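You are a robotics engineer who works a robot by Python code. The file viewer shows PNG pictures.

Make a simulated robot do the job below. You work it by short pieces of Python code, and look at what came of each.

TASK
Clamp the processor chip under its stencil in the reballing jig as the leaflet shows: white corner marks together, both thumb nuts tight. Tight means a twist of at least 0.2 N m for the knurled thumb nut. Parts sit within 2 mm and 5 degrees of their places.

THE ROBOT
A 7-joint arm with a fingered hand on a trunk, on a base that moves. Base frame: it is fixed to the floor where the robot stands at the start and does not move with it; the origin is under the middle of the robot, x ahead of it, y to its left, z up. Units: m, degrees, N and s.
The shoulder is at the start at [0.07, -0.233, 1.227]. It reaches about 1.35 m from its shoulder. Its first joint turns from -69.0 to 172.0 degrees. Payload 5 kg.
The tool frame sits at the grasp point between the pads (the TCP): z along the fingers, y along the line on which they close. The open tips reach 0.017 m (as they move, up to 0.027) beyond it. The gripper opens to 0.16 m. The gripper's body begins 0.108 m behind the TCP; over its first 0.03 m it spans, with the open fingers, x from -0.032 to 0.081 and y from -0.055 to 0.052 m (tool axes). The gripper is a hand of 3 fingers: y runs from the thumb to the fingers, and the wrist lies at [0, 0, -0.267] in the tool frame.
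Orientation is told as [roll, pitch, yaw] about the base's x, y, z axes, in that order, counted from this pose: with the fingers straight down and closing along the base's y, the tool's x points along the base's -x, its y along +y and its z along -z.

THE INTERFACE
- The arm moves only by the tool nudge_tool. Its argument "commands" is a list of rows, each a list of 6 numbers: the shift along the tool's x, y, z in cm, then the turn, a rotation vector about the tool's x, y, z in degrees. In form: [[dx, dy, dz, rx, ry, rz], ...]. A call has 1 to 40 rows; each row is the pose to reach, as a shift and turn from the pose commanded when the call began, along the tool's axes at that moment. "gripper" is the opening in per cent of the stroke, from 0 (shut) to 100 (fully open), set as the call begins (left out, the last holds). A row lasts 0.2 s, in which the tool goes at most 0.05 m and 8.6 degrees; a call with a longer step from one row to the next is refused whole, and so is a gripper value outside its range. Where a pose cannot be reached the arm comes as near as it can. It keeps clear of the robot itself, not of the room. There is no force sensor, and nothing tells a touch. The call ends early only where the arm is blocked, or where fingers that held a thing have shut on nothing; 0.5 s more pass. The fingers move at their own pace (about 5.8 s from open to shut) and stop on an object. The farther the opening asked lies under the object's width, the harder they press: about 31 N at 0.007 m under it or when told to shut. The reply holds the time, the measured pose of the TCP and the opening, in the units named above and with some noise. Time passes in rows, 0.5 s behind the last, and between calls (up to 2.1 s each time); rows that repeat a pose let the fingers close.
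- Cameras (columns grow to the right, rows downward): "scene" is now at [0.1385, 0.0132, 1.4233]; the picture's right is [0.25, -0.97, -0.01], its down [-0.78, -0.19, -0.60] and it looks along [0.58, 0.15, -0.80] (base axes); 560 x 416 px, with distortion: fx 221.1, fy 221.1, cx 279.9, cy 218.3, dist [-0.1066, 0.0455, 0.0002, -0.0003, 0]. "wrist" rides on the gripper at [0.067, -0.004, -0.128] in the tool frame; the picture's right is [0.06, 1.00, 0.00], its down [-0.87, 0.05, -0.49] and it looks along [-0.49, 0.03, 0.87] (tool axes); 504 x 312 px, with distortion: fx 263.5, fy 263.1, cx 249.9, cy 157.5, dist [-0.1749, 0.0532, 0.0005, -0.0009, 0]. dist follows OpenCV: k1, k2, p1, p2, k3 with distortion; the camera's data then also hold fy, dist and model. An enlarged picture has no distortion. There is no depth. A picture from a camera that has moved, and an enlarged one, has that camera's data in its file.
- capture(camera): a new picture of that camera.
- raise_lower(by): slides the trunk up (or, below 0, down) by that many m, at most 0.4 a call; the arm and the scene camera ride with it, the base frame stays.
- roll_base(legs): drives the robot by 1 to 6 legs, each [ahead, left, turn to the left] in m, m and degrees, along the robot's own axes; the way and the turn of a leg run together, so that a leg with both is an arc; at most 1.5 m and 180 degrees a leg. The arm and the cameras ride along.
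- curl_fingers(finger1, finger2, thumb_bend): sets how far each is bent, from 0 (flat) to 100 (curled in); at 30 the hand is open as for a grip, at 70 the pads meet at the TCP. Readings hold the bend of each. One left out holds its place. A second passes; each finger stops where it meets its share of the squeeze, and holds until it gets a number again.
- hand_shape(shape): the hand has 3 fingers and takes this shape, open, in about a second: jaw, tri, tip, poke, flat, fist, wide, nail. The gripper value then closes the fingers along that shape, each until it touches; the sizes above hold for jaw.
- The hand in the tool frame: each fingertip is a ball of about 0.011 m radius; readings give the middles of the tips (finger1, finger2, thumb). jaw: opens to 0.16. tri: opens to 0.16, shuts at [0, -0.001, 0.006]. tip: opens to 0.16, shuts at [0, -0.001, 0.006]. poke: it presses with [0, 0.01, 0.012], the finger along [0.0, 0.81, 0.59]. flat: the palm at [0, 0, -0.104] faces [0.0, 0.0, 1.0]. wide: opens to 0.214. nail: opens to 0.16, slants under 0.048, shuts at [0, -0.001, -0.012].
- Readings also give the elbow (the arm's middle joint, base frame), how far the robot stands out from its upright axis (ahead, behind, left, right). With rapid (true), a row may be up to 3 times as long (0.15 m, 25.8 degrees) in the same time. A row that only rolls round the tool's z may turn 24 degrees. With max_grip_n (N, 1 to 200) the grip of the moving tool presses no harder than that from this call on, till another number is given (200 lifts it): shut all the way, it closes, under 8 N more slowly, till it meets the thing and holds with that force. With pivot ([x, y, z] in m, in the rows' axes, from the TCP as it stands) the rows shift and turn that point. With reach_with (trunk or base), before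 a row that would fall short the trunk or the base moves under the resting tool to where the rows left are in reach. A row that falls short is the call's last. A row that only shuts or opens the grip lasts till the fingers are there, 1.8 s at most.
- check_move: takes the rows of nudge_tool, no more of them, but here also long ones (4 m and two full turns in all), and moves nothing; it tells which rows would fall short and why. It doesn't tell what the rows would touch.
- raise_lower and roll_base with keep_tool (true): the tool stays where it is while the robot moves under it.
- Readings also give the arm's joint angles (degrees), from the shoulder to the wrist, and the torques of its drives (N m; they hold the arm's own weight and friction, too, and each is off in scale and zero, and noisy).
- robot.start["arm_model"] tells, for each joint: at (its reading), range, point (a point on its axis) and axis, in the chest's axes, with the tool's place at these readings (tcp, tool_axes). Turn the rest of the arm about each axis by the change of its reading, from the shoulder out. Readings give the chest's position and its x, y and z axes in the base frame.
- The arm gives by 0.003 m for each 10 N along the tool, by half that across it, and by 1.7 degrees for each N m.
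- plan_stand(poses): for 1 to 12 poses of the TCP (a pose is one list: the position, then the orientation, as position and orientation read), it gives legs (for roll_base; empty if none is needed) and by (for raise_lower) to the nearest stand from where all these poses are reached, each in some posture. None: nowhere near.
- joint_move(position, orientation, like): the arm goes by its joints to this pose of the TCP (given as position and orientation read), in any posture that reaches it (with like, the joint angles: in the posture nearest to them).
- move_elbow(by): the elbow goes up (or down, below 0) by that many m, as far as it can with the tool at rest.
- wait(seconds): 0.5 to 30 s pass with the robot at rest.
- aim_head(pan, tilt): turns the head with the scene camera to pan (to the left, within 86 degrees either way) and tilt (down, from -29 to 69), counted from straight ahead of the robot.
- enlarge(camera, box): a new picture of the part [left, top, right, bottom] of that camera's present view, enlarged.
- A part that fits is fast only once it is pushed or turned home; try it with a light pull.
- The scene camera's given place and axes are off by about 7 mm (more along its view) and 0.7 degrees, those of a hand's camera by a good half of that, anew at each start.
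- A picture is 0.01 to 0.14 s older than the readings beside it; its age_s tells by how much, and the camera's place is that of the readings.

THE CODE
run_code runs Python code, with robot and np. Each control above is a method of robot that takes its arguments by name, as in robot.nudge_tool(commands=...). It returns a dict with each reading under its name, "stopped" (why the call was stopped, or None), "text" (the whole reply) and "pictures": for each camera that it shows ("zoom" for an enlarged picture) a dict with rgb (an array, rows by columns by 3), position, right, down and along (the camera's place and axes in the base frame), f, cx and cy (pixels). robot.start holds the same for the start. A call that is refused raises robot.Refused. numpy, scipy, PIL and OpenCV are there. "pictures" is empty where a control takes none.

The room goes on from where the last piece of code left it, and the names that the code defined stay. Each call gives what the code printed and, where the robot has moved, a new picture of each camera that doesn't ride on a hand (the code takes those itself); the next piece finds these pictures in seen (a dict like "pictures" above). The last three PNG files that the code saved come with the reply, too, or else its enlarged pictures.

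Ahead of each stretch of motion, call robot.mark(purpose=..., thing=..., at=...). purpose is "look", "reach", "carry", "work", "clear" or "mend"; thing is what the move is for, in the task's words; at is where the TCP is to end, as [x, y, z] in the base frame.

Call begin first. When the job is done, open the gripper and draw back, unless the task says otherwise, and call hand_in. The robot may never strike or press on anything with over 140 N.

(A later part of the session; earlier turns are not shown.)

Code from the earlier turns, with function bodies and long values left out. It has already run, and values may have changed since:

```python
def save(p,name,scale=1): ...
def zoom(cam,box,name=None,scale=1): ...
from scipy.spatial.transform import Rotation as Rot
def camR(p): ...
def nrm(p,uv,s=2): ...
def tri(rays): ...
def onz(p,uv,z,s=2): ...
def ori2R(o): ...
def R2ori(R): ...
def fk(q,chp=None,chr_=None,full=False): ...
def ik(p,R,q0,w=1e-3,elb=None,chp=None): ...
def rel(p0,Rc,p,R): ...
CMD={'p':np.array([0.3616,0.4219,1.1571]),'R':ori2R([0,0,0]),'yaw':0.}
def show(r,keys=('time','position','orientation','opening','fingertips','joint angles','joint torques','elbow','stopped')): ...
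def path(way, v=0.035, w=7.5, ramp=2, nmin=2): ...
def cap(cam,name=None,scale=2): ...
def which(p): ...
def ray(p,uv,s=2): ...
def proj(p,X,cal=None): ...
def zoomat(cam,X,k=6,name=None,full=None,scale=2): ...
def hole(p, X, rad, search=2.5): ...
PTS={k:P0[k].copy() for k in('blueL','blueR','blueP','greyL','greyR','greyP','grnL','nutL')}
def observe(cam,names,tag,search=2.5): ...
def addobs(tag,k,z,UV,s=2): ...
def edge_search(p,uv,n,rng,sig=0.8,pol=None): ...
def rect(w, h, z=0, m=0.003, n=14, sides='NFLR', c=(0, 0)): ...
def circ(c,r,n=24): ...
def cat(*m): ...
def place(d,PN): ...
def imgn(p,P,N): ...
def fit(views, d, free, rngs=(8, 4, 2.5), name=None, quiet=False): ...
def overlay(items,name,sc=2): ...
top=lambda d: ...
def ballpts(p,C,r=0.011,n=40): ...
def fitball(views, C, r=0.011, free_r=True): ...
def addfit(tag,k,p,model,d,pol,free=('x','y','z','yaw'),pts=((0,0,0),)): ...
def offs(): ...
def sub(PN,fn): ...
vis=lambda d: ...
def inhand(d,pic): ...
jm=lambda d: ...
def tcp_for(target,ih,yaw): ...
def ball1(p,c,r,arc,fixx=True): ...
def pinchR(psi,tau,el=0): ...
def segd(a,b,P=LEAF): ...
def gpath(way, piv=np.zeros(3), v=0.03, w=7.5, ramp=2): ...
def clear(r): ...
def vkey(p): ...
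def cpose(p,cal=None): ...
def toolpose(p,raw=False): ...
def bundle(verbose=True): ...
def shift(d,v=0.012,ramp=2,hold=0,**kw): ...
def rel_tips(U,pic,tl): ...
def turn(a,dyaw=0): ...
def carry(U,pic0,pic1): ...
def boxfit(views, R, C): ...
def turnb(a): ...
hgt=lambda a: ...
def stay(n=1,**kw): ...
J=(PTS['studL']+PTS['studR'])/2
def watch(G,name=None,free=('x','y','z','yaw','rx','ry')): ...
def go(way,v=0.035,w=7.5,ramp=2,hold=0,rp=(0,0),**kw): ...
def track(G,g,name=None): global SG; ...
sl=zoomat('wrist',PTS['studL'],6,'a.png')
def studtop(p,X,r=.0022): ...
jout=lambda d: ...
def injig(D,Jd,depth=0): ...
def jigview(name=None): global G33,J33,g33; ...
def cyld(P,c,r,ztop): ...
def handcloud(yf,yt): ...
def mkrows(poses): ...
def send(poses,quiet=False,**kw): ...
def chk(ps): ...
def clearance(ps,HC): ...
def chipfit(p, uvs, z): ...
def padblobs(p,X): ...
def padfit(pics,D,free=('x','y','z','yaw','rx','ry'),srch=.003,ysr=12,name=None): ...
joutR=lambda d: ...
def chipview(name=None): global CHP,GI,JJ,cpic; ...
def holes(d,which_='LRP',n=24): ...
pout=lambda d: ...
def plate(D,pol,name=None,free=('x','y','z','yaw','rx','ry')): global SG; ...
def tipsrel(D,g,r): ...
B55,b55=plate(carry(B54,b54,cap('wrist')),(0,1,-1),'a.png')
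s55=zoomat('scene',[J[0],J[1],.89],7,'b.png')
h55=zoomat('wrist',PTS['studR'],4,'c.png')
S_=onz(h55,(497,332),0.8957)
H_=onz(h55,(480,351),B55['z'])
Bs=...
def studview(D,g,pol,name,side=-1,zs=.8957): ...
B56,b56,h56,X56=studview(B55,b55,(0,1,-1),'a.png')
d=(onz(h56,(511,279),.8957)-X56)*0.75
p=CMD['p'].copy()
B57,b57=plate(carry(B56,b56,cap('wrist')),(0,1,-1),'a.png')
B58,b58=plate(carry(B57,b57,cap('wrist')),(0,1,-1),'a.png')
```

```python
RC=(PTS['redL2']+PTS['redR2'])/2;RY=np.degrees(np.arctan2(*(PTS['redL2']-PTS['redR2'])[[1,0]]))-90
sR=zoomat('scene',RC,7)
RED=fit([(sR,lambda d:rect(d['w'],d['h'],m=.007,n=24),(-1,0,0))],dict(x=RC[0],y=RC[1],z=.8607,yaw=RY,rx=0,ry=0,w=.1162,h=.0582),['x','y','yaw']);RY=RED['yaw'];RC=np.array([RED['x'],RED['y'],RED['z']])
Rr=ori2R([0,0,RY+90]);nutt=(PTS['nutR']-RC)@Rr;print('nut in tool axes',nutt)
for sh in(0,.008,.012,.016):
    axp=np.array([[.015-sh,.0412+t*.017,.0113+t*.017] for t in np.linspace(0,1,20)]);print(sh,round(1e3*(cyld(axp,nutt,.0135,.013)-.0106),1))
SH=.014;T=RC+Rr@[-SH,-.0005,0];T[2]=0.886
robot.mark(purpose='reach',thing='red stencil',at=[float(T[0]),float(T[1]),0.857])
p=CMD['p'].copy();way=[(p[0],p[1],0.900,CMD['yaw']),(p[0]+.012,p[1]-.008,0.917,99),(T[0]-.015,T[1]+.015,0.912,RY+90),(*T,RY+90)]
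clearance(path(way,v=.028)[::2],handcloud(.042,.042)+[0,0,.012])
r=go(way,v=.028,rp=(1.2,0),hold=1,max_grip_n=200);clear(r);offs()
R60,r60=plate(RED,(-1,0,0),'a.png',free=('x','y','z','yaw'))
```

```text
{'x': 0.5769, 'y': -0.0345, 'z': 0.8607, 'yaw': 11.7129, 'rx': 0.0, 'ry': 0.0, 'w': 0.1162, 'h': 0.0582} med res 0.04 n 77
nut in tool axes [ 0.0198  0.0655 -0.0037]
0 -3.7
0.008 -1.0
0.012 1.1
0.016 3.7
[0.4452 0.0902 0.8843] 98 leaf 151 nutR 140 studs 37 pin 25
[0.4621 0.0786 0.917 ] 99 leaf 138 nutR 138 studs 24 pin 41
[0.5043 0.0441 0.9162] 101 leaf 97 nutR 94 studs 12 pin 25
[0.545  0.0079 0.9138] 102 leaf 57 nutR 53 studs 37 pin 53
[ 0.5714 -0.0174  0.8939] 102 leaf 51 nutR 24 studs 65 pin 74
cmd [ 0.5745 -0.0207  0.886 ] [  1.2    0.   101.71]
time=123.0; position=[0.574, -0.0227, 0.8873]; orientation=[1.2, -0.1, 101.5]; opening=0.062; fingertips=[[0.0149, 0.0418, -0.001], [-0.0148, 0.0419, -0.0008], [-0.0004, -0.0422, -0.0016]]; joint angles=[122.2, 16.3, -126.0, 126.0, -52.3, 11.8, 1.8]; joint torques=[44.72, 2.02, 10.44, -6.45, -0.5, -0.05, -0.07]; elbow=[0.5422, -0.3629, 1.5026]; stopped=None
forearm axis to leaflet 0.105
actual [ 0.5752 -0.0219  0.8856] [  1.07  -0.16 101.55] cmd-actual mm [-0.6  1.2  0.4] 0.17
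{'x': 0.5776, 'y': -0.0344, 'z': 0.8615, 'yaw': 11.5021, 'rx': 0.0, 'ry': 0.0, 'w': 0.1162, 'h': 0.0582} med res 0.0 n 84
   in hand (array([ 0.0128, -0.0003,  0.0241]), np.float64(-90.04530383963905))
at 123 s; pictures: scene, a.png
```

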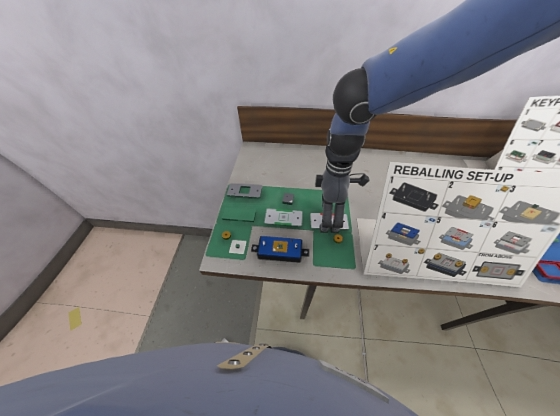

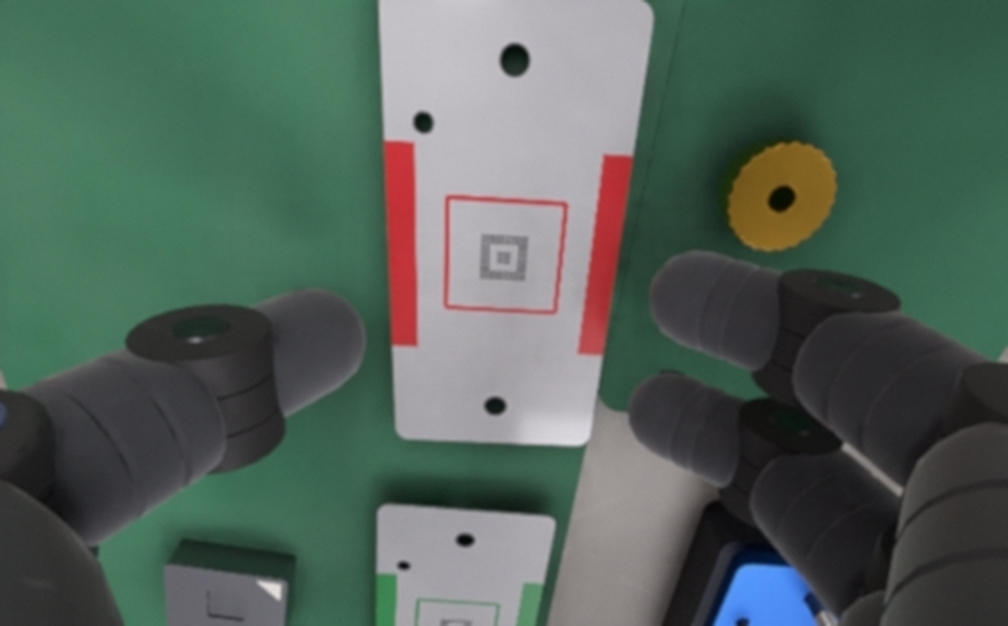

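```python
ih,dyw=inhand(R60,r60);T=CMD['p']+CMD['R']@[ih[0]-.0132,ih[1]-.0008-.0004,0];T[2]=0.8555;Y=CMD['yaw']+dyw+90
r=go([(T[0],T[1],0.872,Y)],v=.008,ramp=1,rp=(1.6,0),gripper=37)
R61,r61=plate(R60,(-1,0,0),free=('x','y','z','yaw'));k3=zoom('wrist',[60,90,450,240])
bb=[ball1(k3,[.015,.04,-.003],.0103,(110,250)),ball1(k3,[-.015,.04,-.003],.0103,(110,230)),ball1(k3,[0,-.042,-.004],.0116,(-50,70))];print(bb)
p_,R_=toolpose(r61);RU=Rot.from_euler('z',R61['yaw'],degrees=True).as_matrix();rl=[(p_+R_@b-[R61['x'],R61['y'],R61['z']])@RU for b in bb];print(np.array(rl)*1e3)
off=((rl[0][0]+rl[1][0])/2+.0103+rl[2][0]-.0116)/2;print('gap centre offset',off)
T=CMD['p']-RU[:,0]*np.clip(off,-.002,.002);T[2]=0.8555
r=go([(*T,Y)],v=.005,ramp=2,rp=(1.6,0));offs()
R62,r62=plate(R61,(-1,0,0),'a.png');tipsrel(R62,r62,r)
r=stay(5,gripper=0,max_grip_n=6);offs()
R63,r63=plate(R62,(-1,0,0),'b.png');tipsrel(R63,r63,r)
```

```text
cmd [ 0.5759 -0.0201  0.872 ] [  1.6    0.   101.67]
time=124.1; position=[0.5751, -0.0217, 0.8736]; orientation=[1.8, -0.1, 101.7]; opening=0.059; fingertips=[[0.015, 0.0357, -0.0035], [-0.0153, 0.0361, -0.0026], [0.0003, -0.0364, -0.0053]]; joint angles=[121.3, 15.6, -126.9, 125.3, -51.6, 11.4, 1.5]; joint torques=[45.43, 3.0, 10.73, -5.84, -0.43, -0.03, -0.11]; elbow=[0.5522, -0.3571, 1.4953]; stopped=None
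{'x': 0.5766, 'y': -0.0326, 'z': 0.8605, 'yaw': 11.5379, 'rx': 0.0, 'ry': 0.0, 'w': 0.1162, 'h': 0.0582} med res 0.02 n 81
   in hand (array([0.0136, 0.0012, 0.0123]), np.float64(-90.1107033557319))
[array([ 0.015 ,  0.035 , -0.0024]), array([-0.015 ,  0.0353, -0.0027]), array([ 0.    , -0.0328, -0.0058])]
[[-33.3609  -1.4787  15.7682]
 [-33.7235  28.5194  16.1463]
 [ 34.5366  13.6474  17.0933]]
gap centre offset -0.00015280871782555154
cmd [ 0.5761 -0.02    0.8555] [  1.6    0.   101.67]
time=125.8; position=[0.5784, -0.0217, 0.8601]; orientation=[0.9, -0.1, 101.6]; opening=0.0588; fingertips=[[0.015, 0.0404, -0.0027], [-0.0154, 0.0399, -0.0031], [-0.0005, -0.0409, -0.0062]]; joint angles=[120.0, 15.4, -127.4, 125.1, -51.5, 9.3, 1.4]; joint torques=[37.84, 0.86, 6.28, -3.6, -0.12, 0.47, -0.13]; elbow=[0.5579, -0.3551, 1.4835]; stopped=None
actual [ 0.5784 -0.0202  0.8597] [  0.88  -0.15 101.5 ] cmd-actual mm [-2.3  0.2 -4.2] 0.16
{'x': 0.5786, 'y': -0.0343, 'z': 0.8608, 'yaw': 10.8003, 'rx': -0.0449, 'ry': -0.3073, 'w': 0.1162, 'h': 0.0582} med res 0.0 n 84
   in hand (array([ 0.0138,  0.0027, -0.0011]), np.float64(-90.70357010929744))
tips rel. top [array([-37.7,  -1.7,   2.4]), array([-37.5,  28.7,   2.9]), array([43.5, 14.8,  4.2])]
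cmd [ 0.5761 -0.02    0.8555] [  1.6    0.   101.67]
time=128.9; position=[0.5774, -0.0209, 0.8576]; orientation=[1.8, 0.0, 101.8]; opening=0.0505; fingertips=[[0.0147, 0.0387, -0.0042], [-0.0148, 0.0312, -0.0108], [-0.0005, -0.0391, -0.0087]]; joint angles=[119.7, 15.3, -127.4, 124.8, -51.6, 10.1, 1.1]; joint torques=[42.32, 1.96, 8.05, -6.85, -0.63, -0.83, -0.14]; elbow=[0.558, -0.3516, 1.4794]; stopped=None
actual [ 0.5757 -0.0207  0.8577] [  1.84  -0.14 101.6 ] cmd-actual mm [ 0.4  0.6 -2.2] 0.07
{'x': 0.579, 'y': -0.0344, 'z': 0.8608, 'yaw': 9.0806, 'rx': -0.0311, 'ry': 0.0575, 'w': 0.1162, 'h': 0.0582} med res 0.0 n 78
   in hand (array([ 0.0141, -0.0003, -0.0032]), np.float64(-92.51948816901367))
tips rel. top [array([-38.9,  -2.3,   2.2]), array([-32.5,  27.5,   8.6]), array([38.2, 16.3,  4.3])]
at 129 s; pictures: scene, a.png, b.png
```

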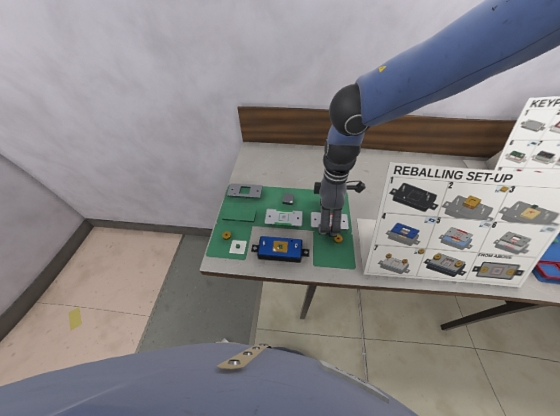

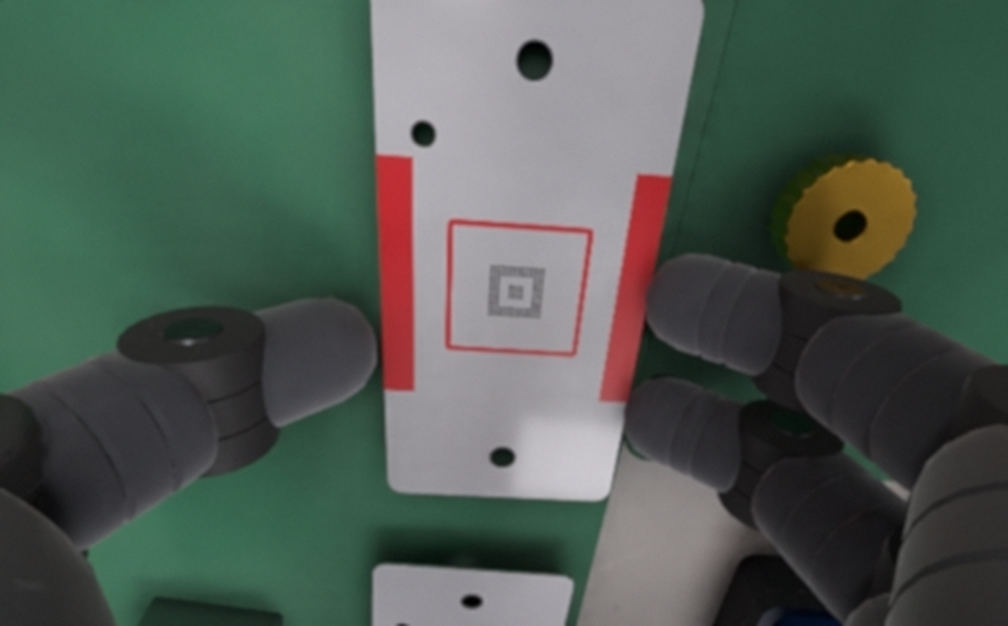

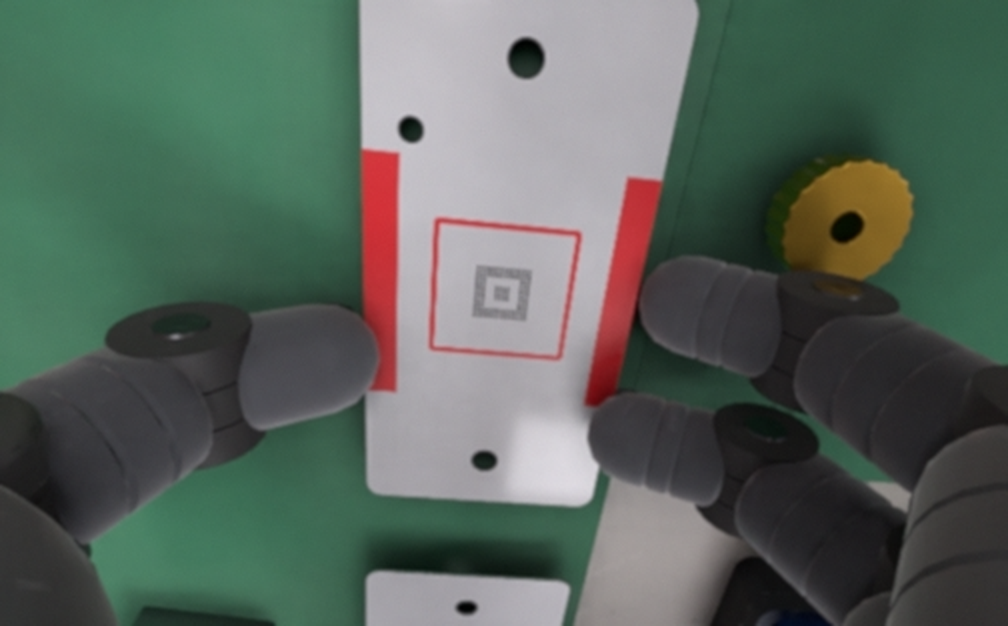

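```python
zoom('wrist',[150,105,360,235],'a.png',2)
r=shift([0,0,0.003],v=.0015,ramp=1,hold=3);offs()
R64,r64=plate(R63,(-1,0,0));tipsrel(R64,r64,r)
zoom('wrist',[150,105,360,235],'b.png',2);zoomat('scene',RC,8,'c.png');
```

```text
cmd [ 0.5761 -0.02    0.8585] [  1.6    0.   101.67]
time=130.4; position=[0.5766, -0.0198, 0.8588]; orientation=[1.4, -0.2, 101.7]; opening=0.0507; fingertips=[[0.0152, 0.0364, -0.004], [-0.0152, 0.0299, -0.011], [0.0003, -0.0372, -0.0092]]; joint angles=[119.9, 15.4, -127.3, 125.0, -51.6, 9.8, 1.2]; joint torques=[45.17, 3.36, 9.17, -6.93, -0.56, -0.44, -0.16]; elbow=[0.5562, -0.3546, 1.4776]; stopped=None
actual [ 0.5775 -0.0194  0.8594] [  1.47  -0.15 101.81] cmd-actual mm [-1.4 -0.7 -0.9] -0.14
{'x': 0.5811, 'y': -0.0333, 'z': 0.8614, 'yaw': 8.912, 'rx': -0.0964, 'ry': 1.4113, 'w': 0.1162, 'h': 0.0582} med res 0.02 n 77
   in hand (array([ 0.0143, -0.0007, -0.0021]), np.float64(-92.89354924554529))
tips rel. top [array([-37. ,  -2.7,   2. ]), array([-32. ,  27.9,   9. ]), array([35.8, 15.8,  7.1])]
at 130 s; pictures: scene, a.png, b.png, c.png
```

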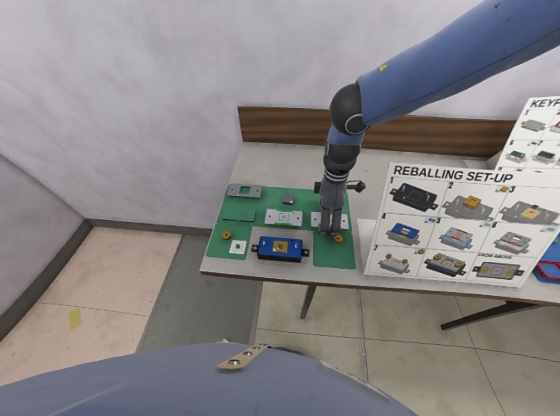

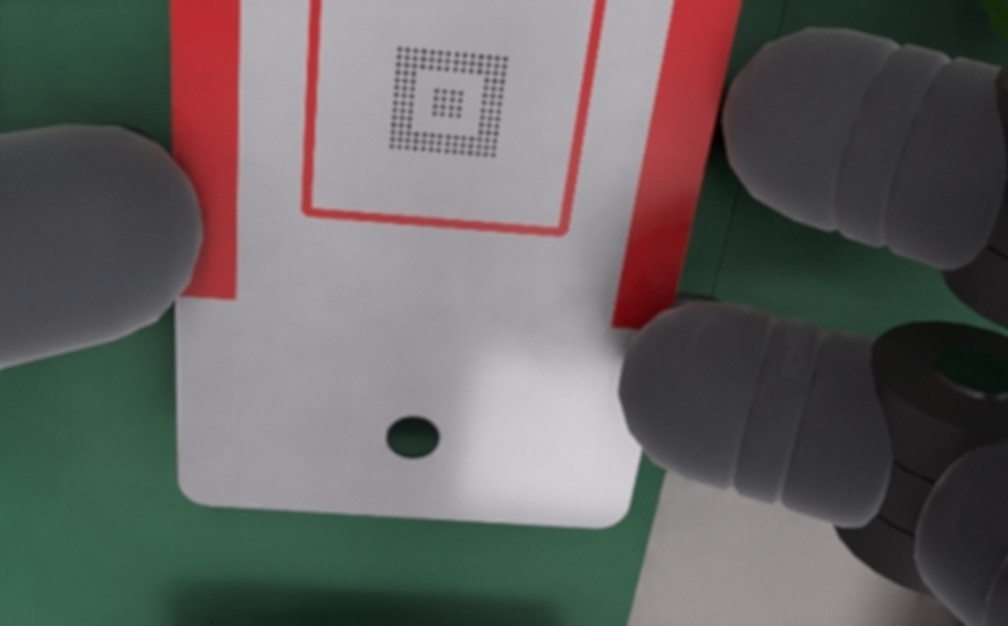

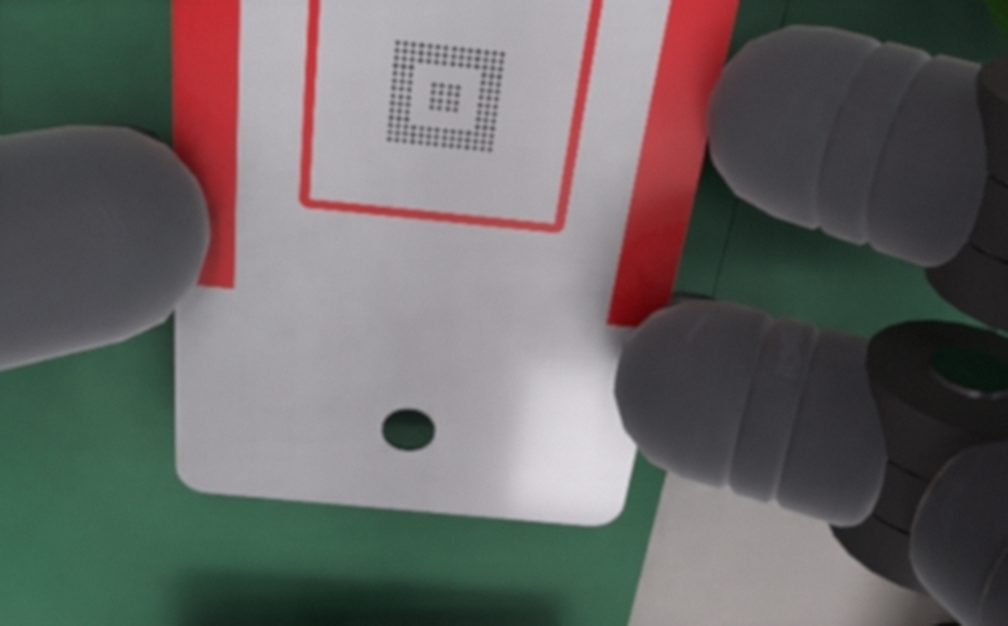

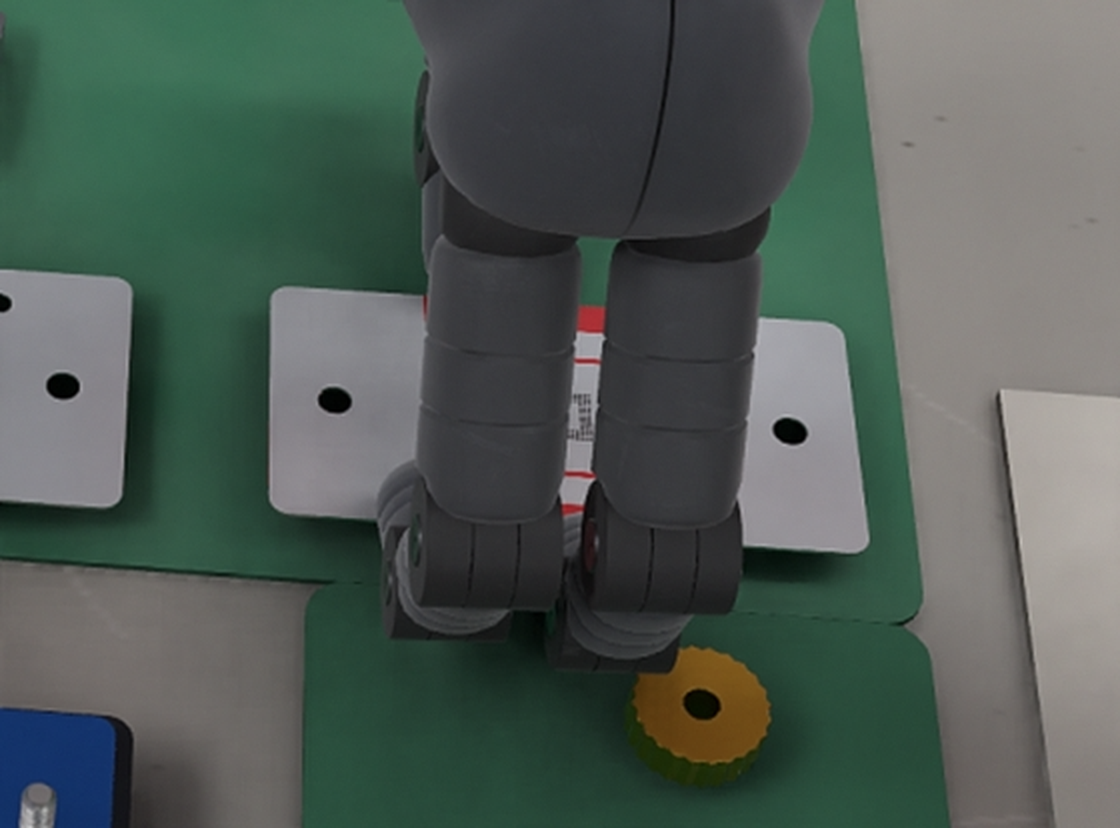

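```python
robot.mark(purpose='carry',thing='red stencil',at=[float(J[0]),float(J[1]+.014),0.876])
r=shift([0,0,0.005],v=.001,ramp=1,hold=2);offs()
R65,r65=plate(dict(R64,z=R64['z']+.003),(-1,0,0),'a.png');tipsrel(R65,r65,r)
zoom('wrist',[150,105,360,235],'b.png',2);
```

```text
cmd [ 0.5761 -0.02    0.8635] [  1.6    0.   101.67]
time=132.3; position=[0.5765, -0.0209, 0.8651]; orientation=[1.6, -0.1, 101.7]; opening=0.0476; fingertips=[[0.0152, 0.0349, -0.0056], [-0.0155, 0.0281, -0.0105], [0.0, -0.0364, -0.0103]]; joint angles=[120.3, 15.6, -127.0, 125.1, -51.8, 10.3, 1.4]; joint torques=[45.16, 2.24, 10.78, -6.07, -0.45, 0.06, -0.14]; elbow=[0.5556, -0.3551, 1.4844]; stopped=None
actual [ 0.5763 -0.0203  0.8639] [  1.5   -0.22 101.66] cmd-actual mm [-0.2  0.2 -0.4] 0.01
{'x': 0.5816, 'y': -0.0342, 'z': 0.8647, 'yaw': 8.2085, 'rx': 0.6822, 'ry': 3.6762, 'w': 0.1162, 'h': 0.0582} med res 0.0 n 75
   in hand (array([ 0.0147, -0.0024, -0.0009]), np.float64(-93.44962984076751))
tips rel. top [array([-37.3,  -2.7,   3.3]), array([-32.6,  28.4,   8.1]), array([32.7, 16.8, 10.5])]
at 132 s; pictures: scene, a.png, b.png
```

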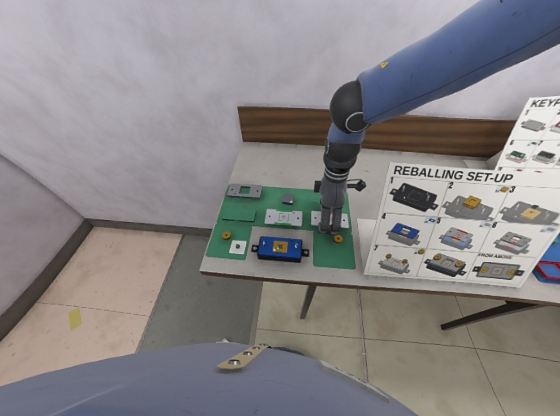

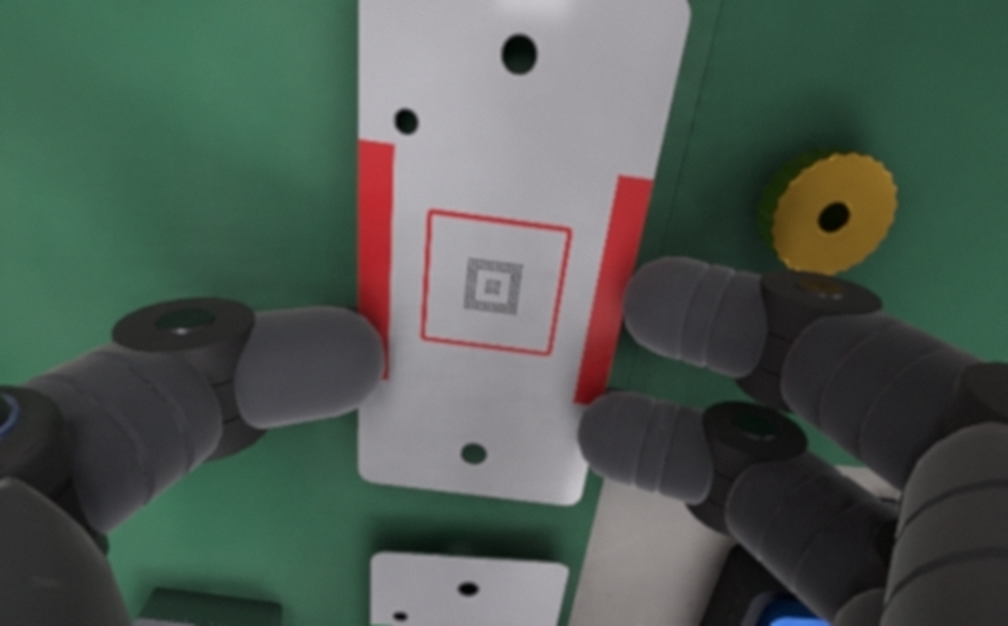

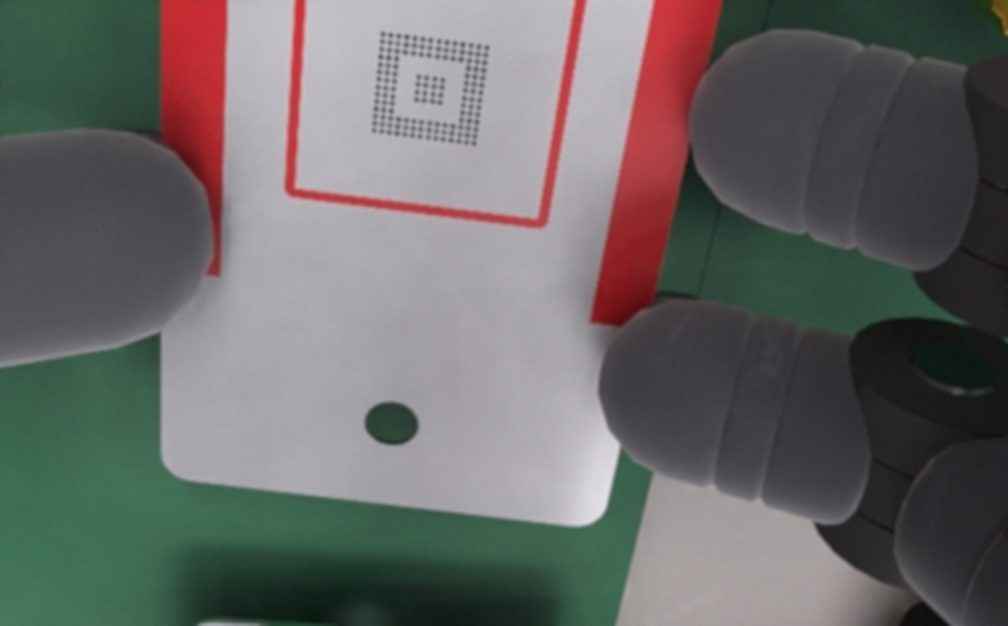

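```python
p=CMD['p'].copy()
r=go([(p[0]-.004,p[1]+.003,0.872,CMD['yaw'])],v=.003,ramp=1,rp=(-2.0,0.5));offs()
R66,r66=plate(carry(R65,r65,cap('wrist')),(-1,0,0),'a.png');tipsrel(R66,r66,r)
zoom('wrist',[150,105,360,235],'b.png',2);
```

```text
cmd [ 0.5721 -0.017   0.872 ] [ -2.     0.5  101.67]
time=133.7; position=[0.5721, -0.017, 0.8731]; orientation=[-2.0, 0.5, 101.6]; opening=0.0476; fingertips=[[0.0152, 0.0349, -0.0056], [-0.0155, 0.0281, -0.0105], [0.0, -0.0364, -0.0103]]; joint angles=[121.7, 14.8, -126.8, 127.5, -51.7, 6.7, 4.0]; joint torques=[44.48, 2.62, 10.18, -5.97, -0.57, -0.17, -0.12]; elbow=[0.5492, -0.348, 1.5005]; stopped=None
actual [ 0.5733 -0.0172  0.8718] [ -2.02   0.43 101.57] cmd-actual mm [-1.2  0.2  0.2] 0.1
{'x': 0.5784, 'y': -0.0308, 'z': 0.8729, 'yaw': 8.1097, 'rx': 0.0757, 'ry': 0.0514, 'w': 0.1162, 'h': 0.0582} med res 0.0 n 75
   in hand (array([ 0.0144, -0.0024, -0.0009]), np.float64(-93.45980959007385))
tips rel. top [array([-37.3,  -3. ,   3.4]), array([-32.5,  28. ,   8.3]), array([32.7, 16.5, 10.5])]
at 134 s; pictures: scene, a.png, b.png
```

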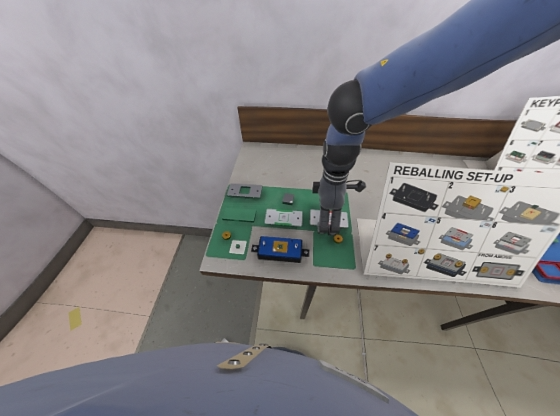

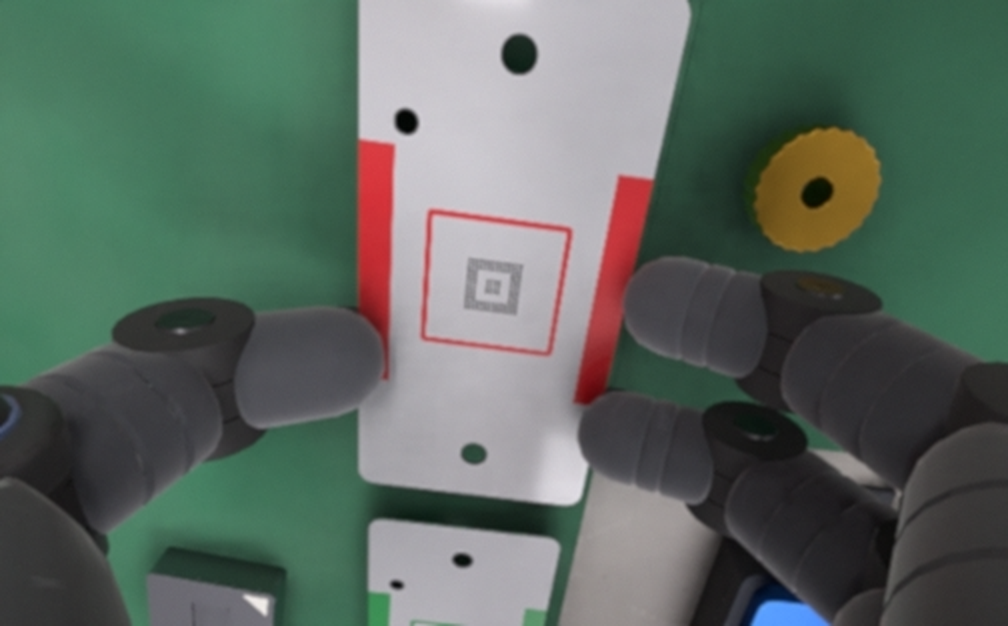

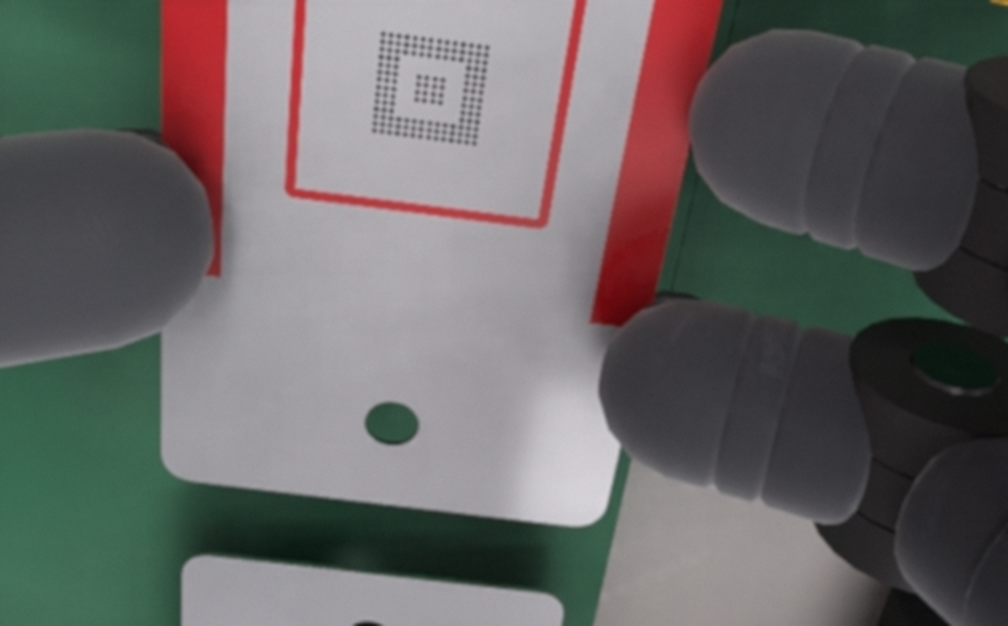

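```python
ih,dyw=inhand(R66,r66);Y=8.42-dyw+0.1;RP=(-2.0,0.5)
T=np.array([J[0],J[1],0.8957+0.001+0.0035])-ori2R([*RP,Y])@ih
r=go([(0.545,0.005,0.903,Y),(T[0]+.03,T[1]-.012,0.911,Y),(T[0]+.002,T[1],0.908,Y),(*T,Y)],v=.018,ramp=4,rp=RP,hold=1);offs()
R67,r67,h67,X67=studview(R66,r66,(-1,0,0),'a.png');save(r67,'b.png',2)
s67=zoomat('scene',[J[0],J[1],.89],7,'c.png')
```

```text
cmd [0.439  0.1047 0.8991] [ -2.     0.5  101.98]
time=137.3; position=[0.4397, 0.1036, 0.9001]; orientation=[-2.0, 0.4, 102.0]; opening=0.0476; fingertips=[[0.0152, 0.0349, -0.0056], [-0.0155, 0.0281, -0.0105], [0.0, -0.0364, -0.0103]]; joint angles=[123.3, 0.2, -114.6, 133.2, -52.4, 7.6, 26.5]; joint torques=[39.09, 10.0, 9.72, -5.7, -0.46, -0.15, -0.07]; elbow=[0.5486, -0.2016, 1.523]; stopped=None
actual [0.4402 0.1051 0.8989] [ -1.98   0.42 102.08] cmd-actual mm [-1.2 -0.4  0.2] -0.1
{'x': 0.4454, 'y': 0.0918, 'z': 0.8996, 'yaw': 8.5907, 'rx': -0.1686, 'ry': -0.0642, 'w': 0.1162, 'h': 0.0582} med res 0.08 n 74
   in hand (array([ 0.0141, -0.0024, -0.0004]), np.float64(-93.48811106478098))
px(2x) per mm away/left [-31.0757  -9.94  ] [-8.8254 34.723 ]
at 137 s; pictures: scene, a.png, b.png, c.png
```

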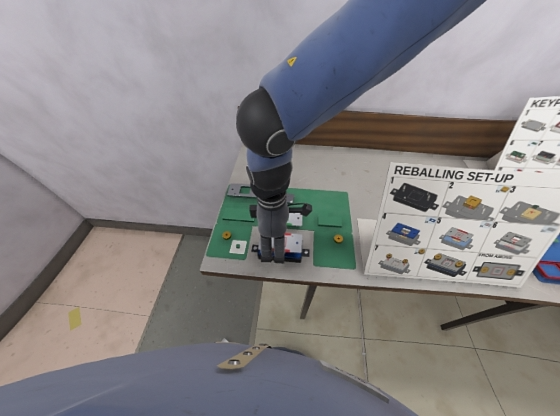

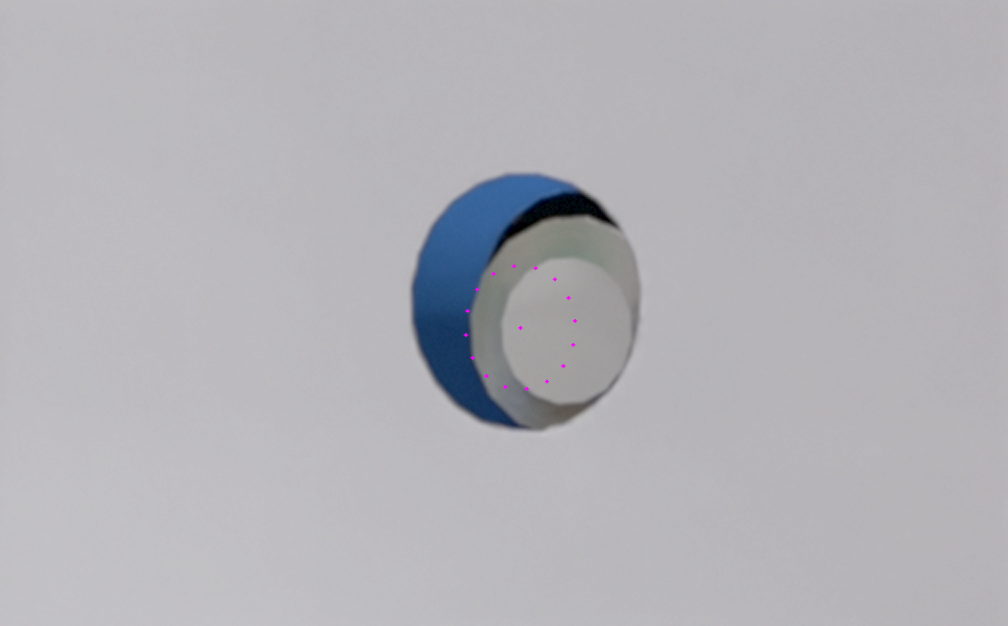

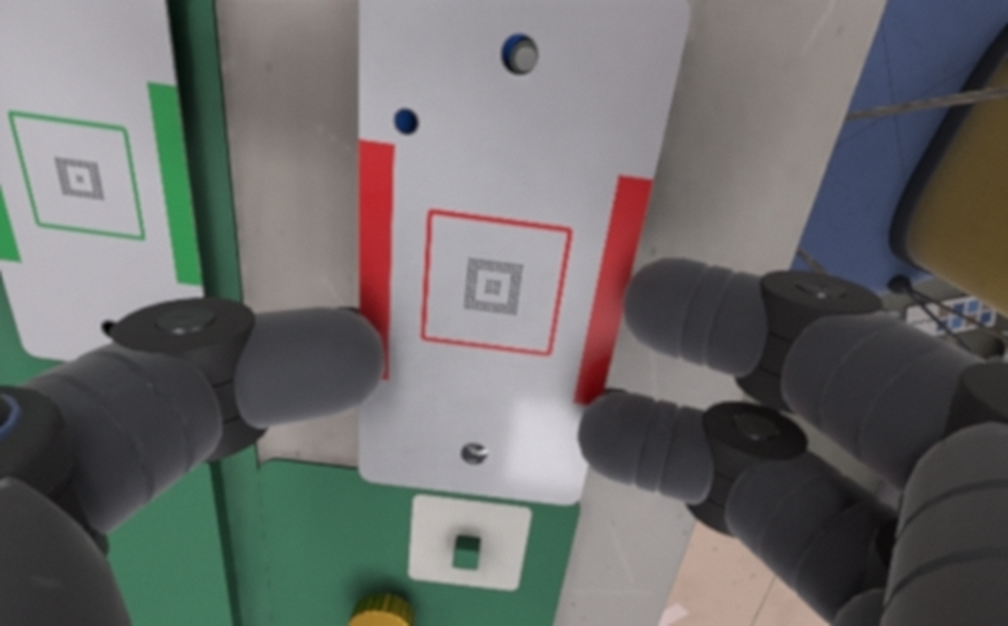

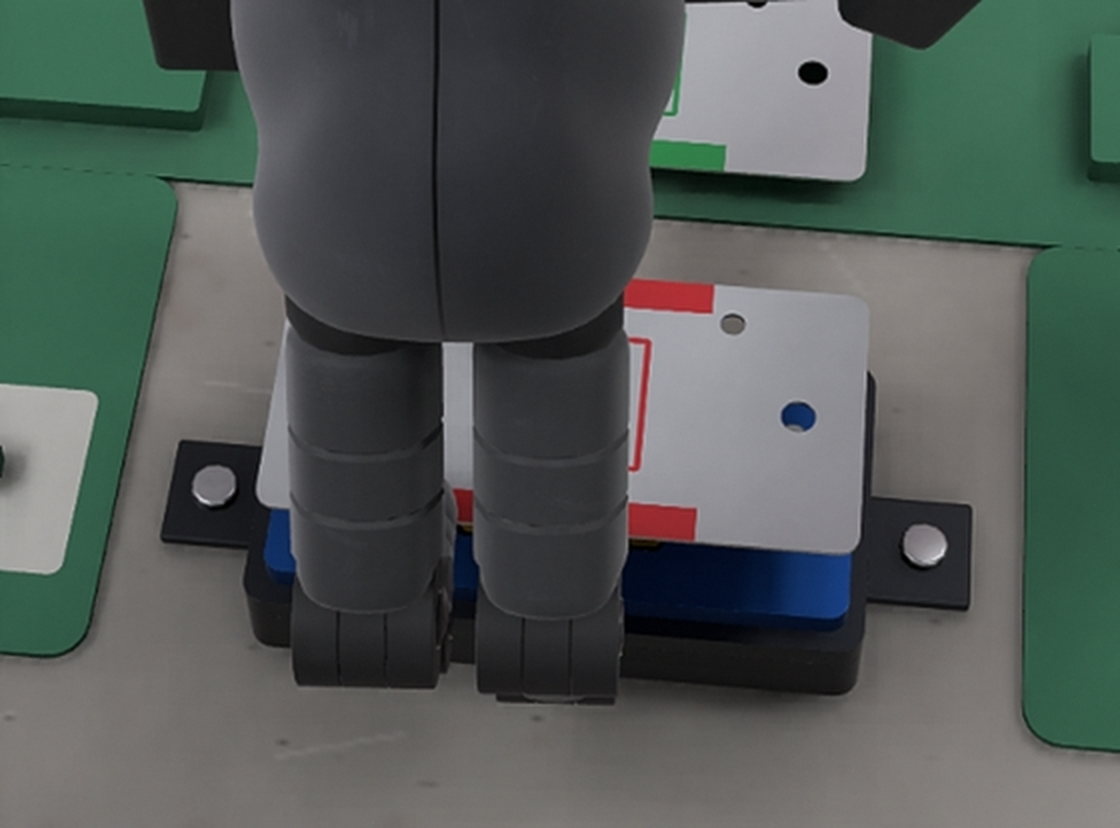

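```python
d=(onz(h67,(566,331),.8957)-X67)*0.85;print(d)
r=shift([d[0],d[1],-0.0025],v=.002,ramp=1,hold=1)
R68,r68,h68,X68=studview(R67,r67,(-1,0,0),'a.png');_,_,h68l,X68l=studview(R67,r67,(-1,0,0),'b.png',side=1)
```

```text
[-0.0012 -0.0003  0.    ]
cmd [0.4378 0.1045 0.8966] [ -2.     0.5  101.98]
time=138.4; position=[0.439, 0.104, 0.8982]; orientation=[-2.1, 0.4, 102.2]; opening=0.0476; fingertips=[[0.0152, 0.0349, -0.0056], [-0.0155, 0.0281, -0.0105], [0.0, -0.0364, -0.0103]]; joint angles=[123.1, 0.1, -114.7, 133.2, -52.4, 7.3, 26.5]; joint torques=[39.03, 10.69, 9.42, -5.75, -0.41, -0.1, -0.14]; elbow=[0.5467, -0.2008, 1.5213]; stopped=None
{'x': 0.4438, 'y': 0.0924, 'z': 0.8975, 'yaw': 8.6747, 'rx': -0.0314, 'ry': -0.0977, 'w': 0.1162, 'h': 0.0582} med res 0.0 n 75
   in hand (array([ 0.0139, -0.0024, -0.0004]), np.float64(-93.46091736692507))
px(2x) per mm away/left [-31.5819 -10.1356] [-8.9867 35.2504]
{'x': 0.4438, 'y': 0.0925, 'z': 0.8975, 'yaw': 8.6605, 'rx': -0.0802, 'ry': -0.1074, 'w': 0.1162, 'h': 0.0582} med res 0.0 n 76
   in hand (array([ 0.0138, -0.0024, -0.0004]), np.float64(-93.47509605973039))
px(2x) per mm away/left [-25.8467  -6.4182] [-6.3807 20.5534]
at 138 s; pictures: scene, a.png, b.png
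```

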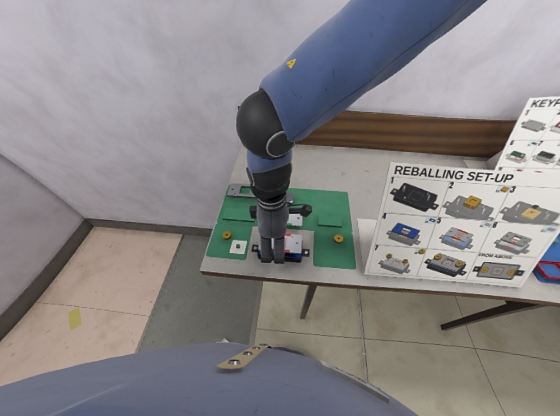

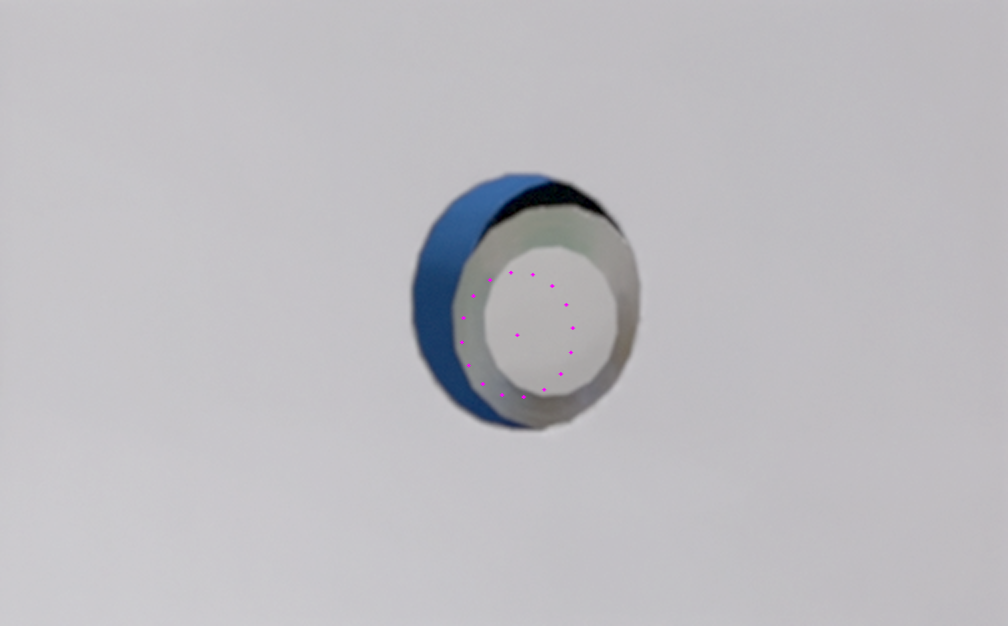

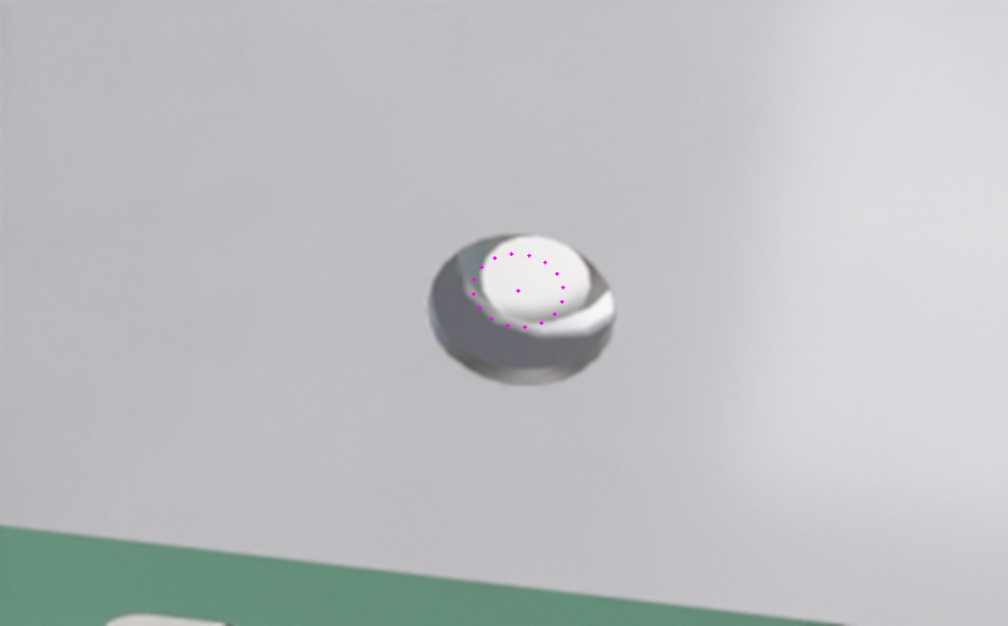

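```python
p=CMD['p'].copy();Y=CMD['yaw']-0.2
r=go([(p[0]-.0006,p[1]-.0001,p[2]-.0006,Y),(p[0]-.0006,p[1]-.0001,p[2]-.006,Y)],v=.0012,ramp=1,rp=RP)
R69,r69=plate(carry(R68,r68,cap('wrist')),(-1,0,0),'a.png');tipsrel(R69,r69,r)
```

```text
cmd [0.4372 0.1044 0.8906] [ -2.     0.5  101.78]
time=140.0; position=[0.4385, 0.1037, 0.89]; orientation=[-2.0, 0.4, 101.8]; opening=0.0476; fingertips=[[0.0152, 0.0349, -0.0056], [-0.0155, 0.0281, -0.0105], [0.0, -0.0364, -0.0103]]; joint angles=[122.4, -0.1, -115.1, 133.3, -52.4, 6.5, 26.9]; joint torques=[39.32, 10.05, 8.47, -4.96, -0.83, 0.2, -0.08]; elbow=[0.5526, -0.2012, 1.5126]; stopped=None
{'x': 0.4425, 'y': 0.0913, 'z': 0.8909, 'yaw': 8.3303, 'rx': -0.6802, 'ry': -0.0985, 'w': 0.1162, 'h': 0.0582} med res 0.01 n 76
   in hand (array([ 0.0134, -0.0026, -0.0006]), np.float64(-93.45135750725802))
tips rel. top [array([-37.5,  -4.1,   3.7]), array([-32.7,  26.9,   9. ]), array([32.6, 15.3, 10.9])]
at 140 s; pictures: scene, a.png
```

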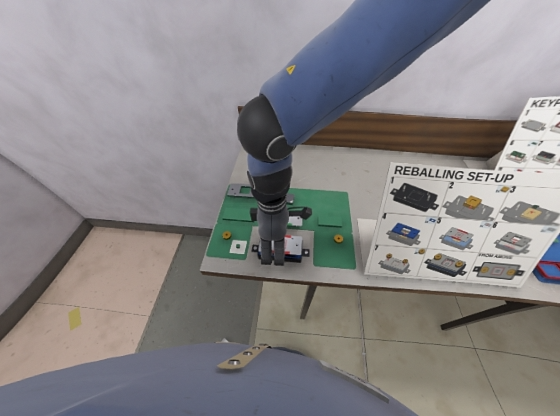

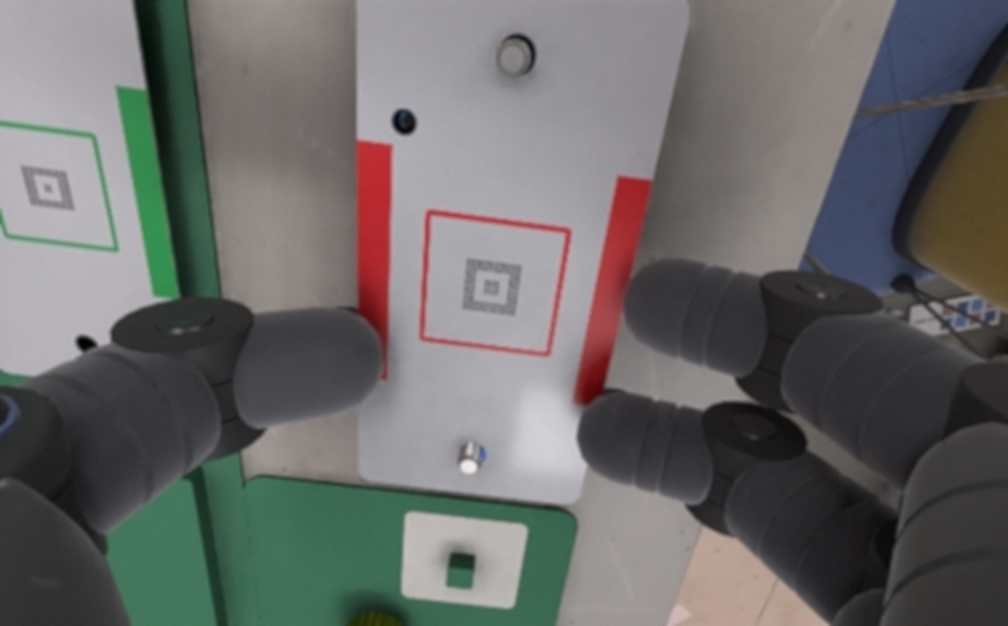

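```python
p=CMD['p'].copy()
r=go([(p[0]+.0005,p[1],p[2]-.003,Y),(p[0]+.0005,p[1],p[2]-.0103,Y)],v=.002,ramp=1,rp=RP)
R70,r70=plate(carry(R69,r69,cap('wrist')),(-1,0,0),'a.png')
assert abs(R70['rx'])<2 and abs(R70['ry'])<2
robot.mark(purpose='clear',thing='red stencil',at=[float(x) for x in CMD['p']])
r=stay(1,gripper=40,max_grip_n=200)
R71,r71=plate(dict(R70,z=.8763,rx=0,ry=0),(-1,0,0),'b.png');s71=zoomat('scene',[J[0],J[1],.88],7,'c.png')
```

```text
cmd [0.4377 0.1044 0.8803] [ -2.     0.5  101.78]
time=141.7; position=[0.438, 0.1035, 0.8815]; orientation=[-2.0, 0.4, 101.7]; opening=0.0475; fingertips=[[0.0152, 0.0349, -0.0056], [-0.0155, 0.0281, -0.0105], [0.0002, -0.0375, -0.0112]]; joint angles=[121.5, -0.5, -115.7, 133.1, -52.5, 5.4, 26.9]; joint torques=[39.16, 9.67, 8.09, -4.51, -1.18, 0.45, -0.05]; elbow=[0.5598, -0.1931, 1.5054]; stopped=None
{'x': 0.4422, 'y': 0.1007, 'z': 0.8806, 'yaw': 8.2153, 'rx': -2.2559, 'ry': -0.2387, 'w': 0.1162, 'h': 0.0582} med res 0.01 n 85
   in hand (array([ 0.004 , -0.0033, -0.0001]), np.float64(-93.58534143585416))
Traceback (most recent call last):
  File "code88", line 4, in <module>
    assert abs(R70['rx'])<2 and abs(R70['ry'])<2
           ^^^^^^^^^^^^^^^^^^^^^^^^^^^^^^^^^^^^^
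AssertionError
at 142 s; pictures: scene, a.png
```

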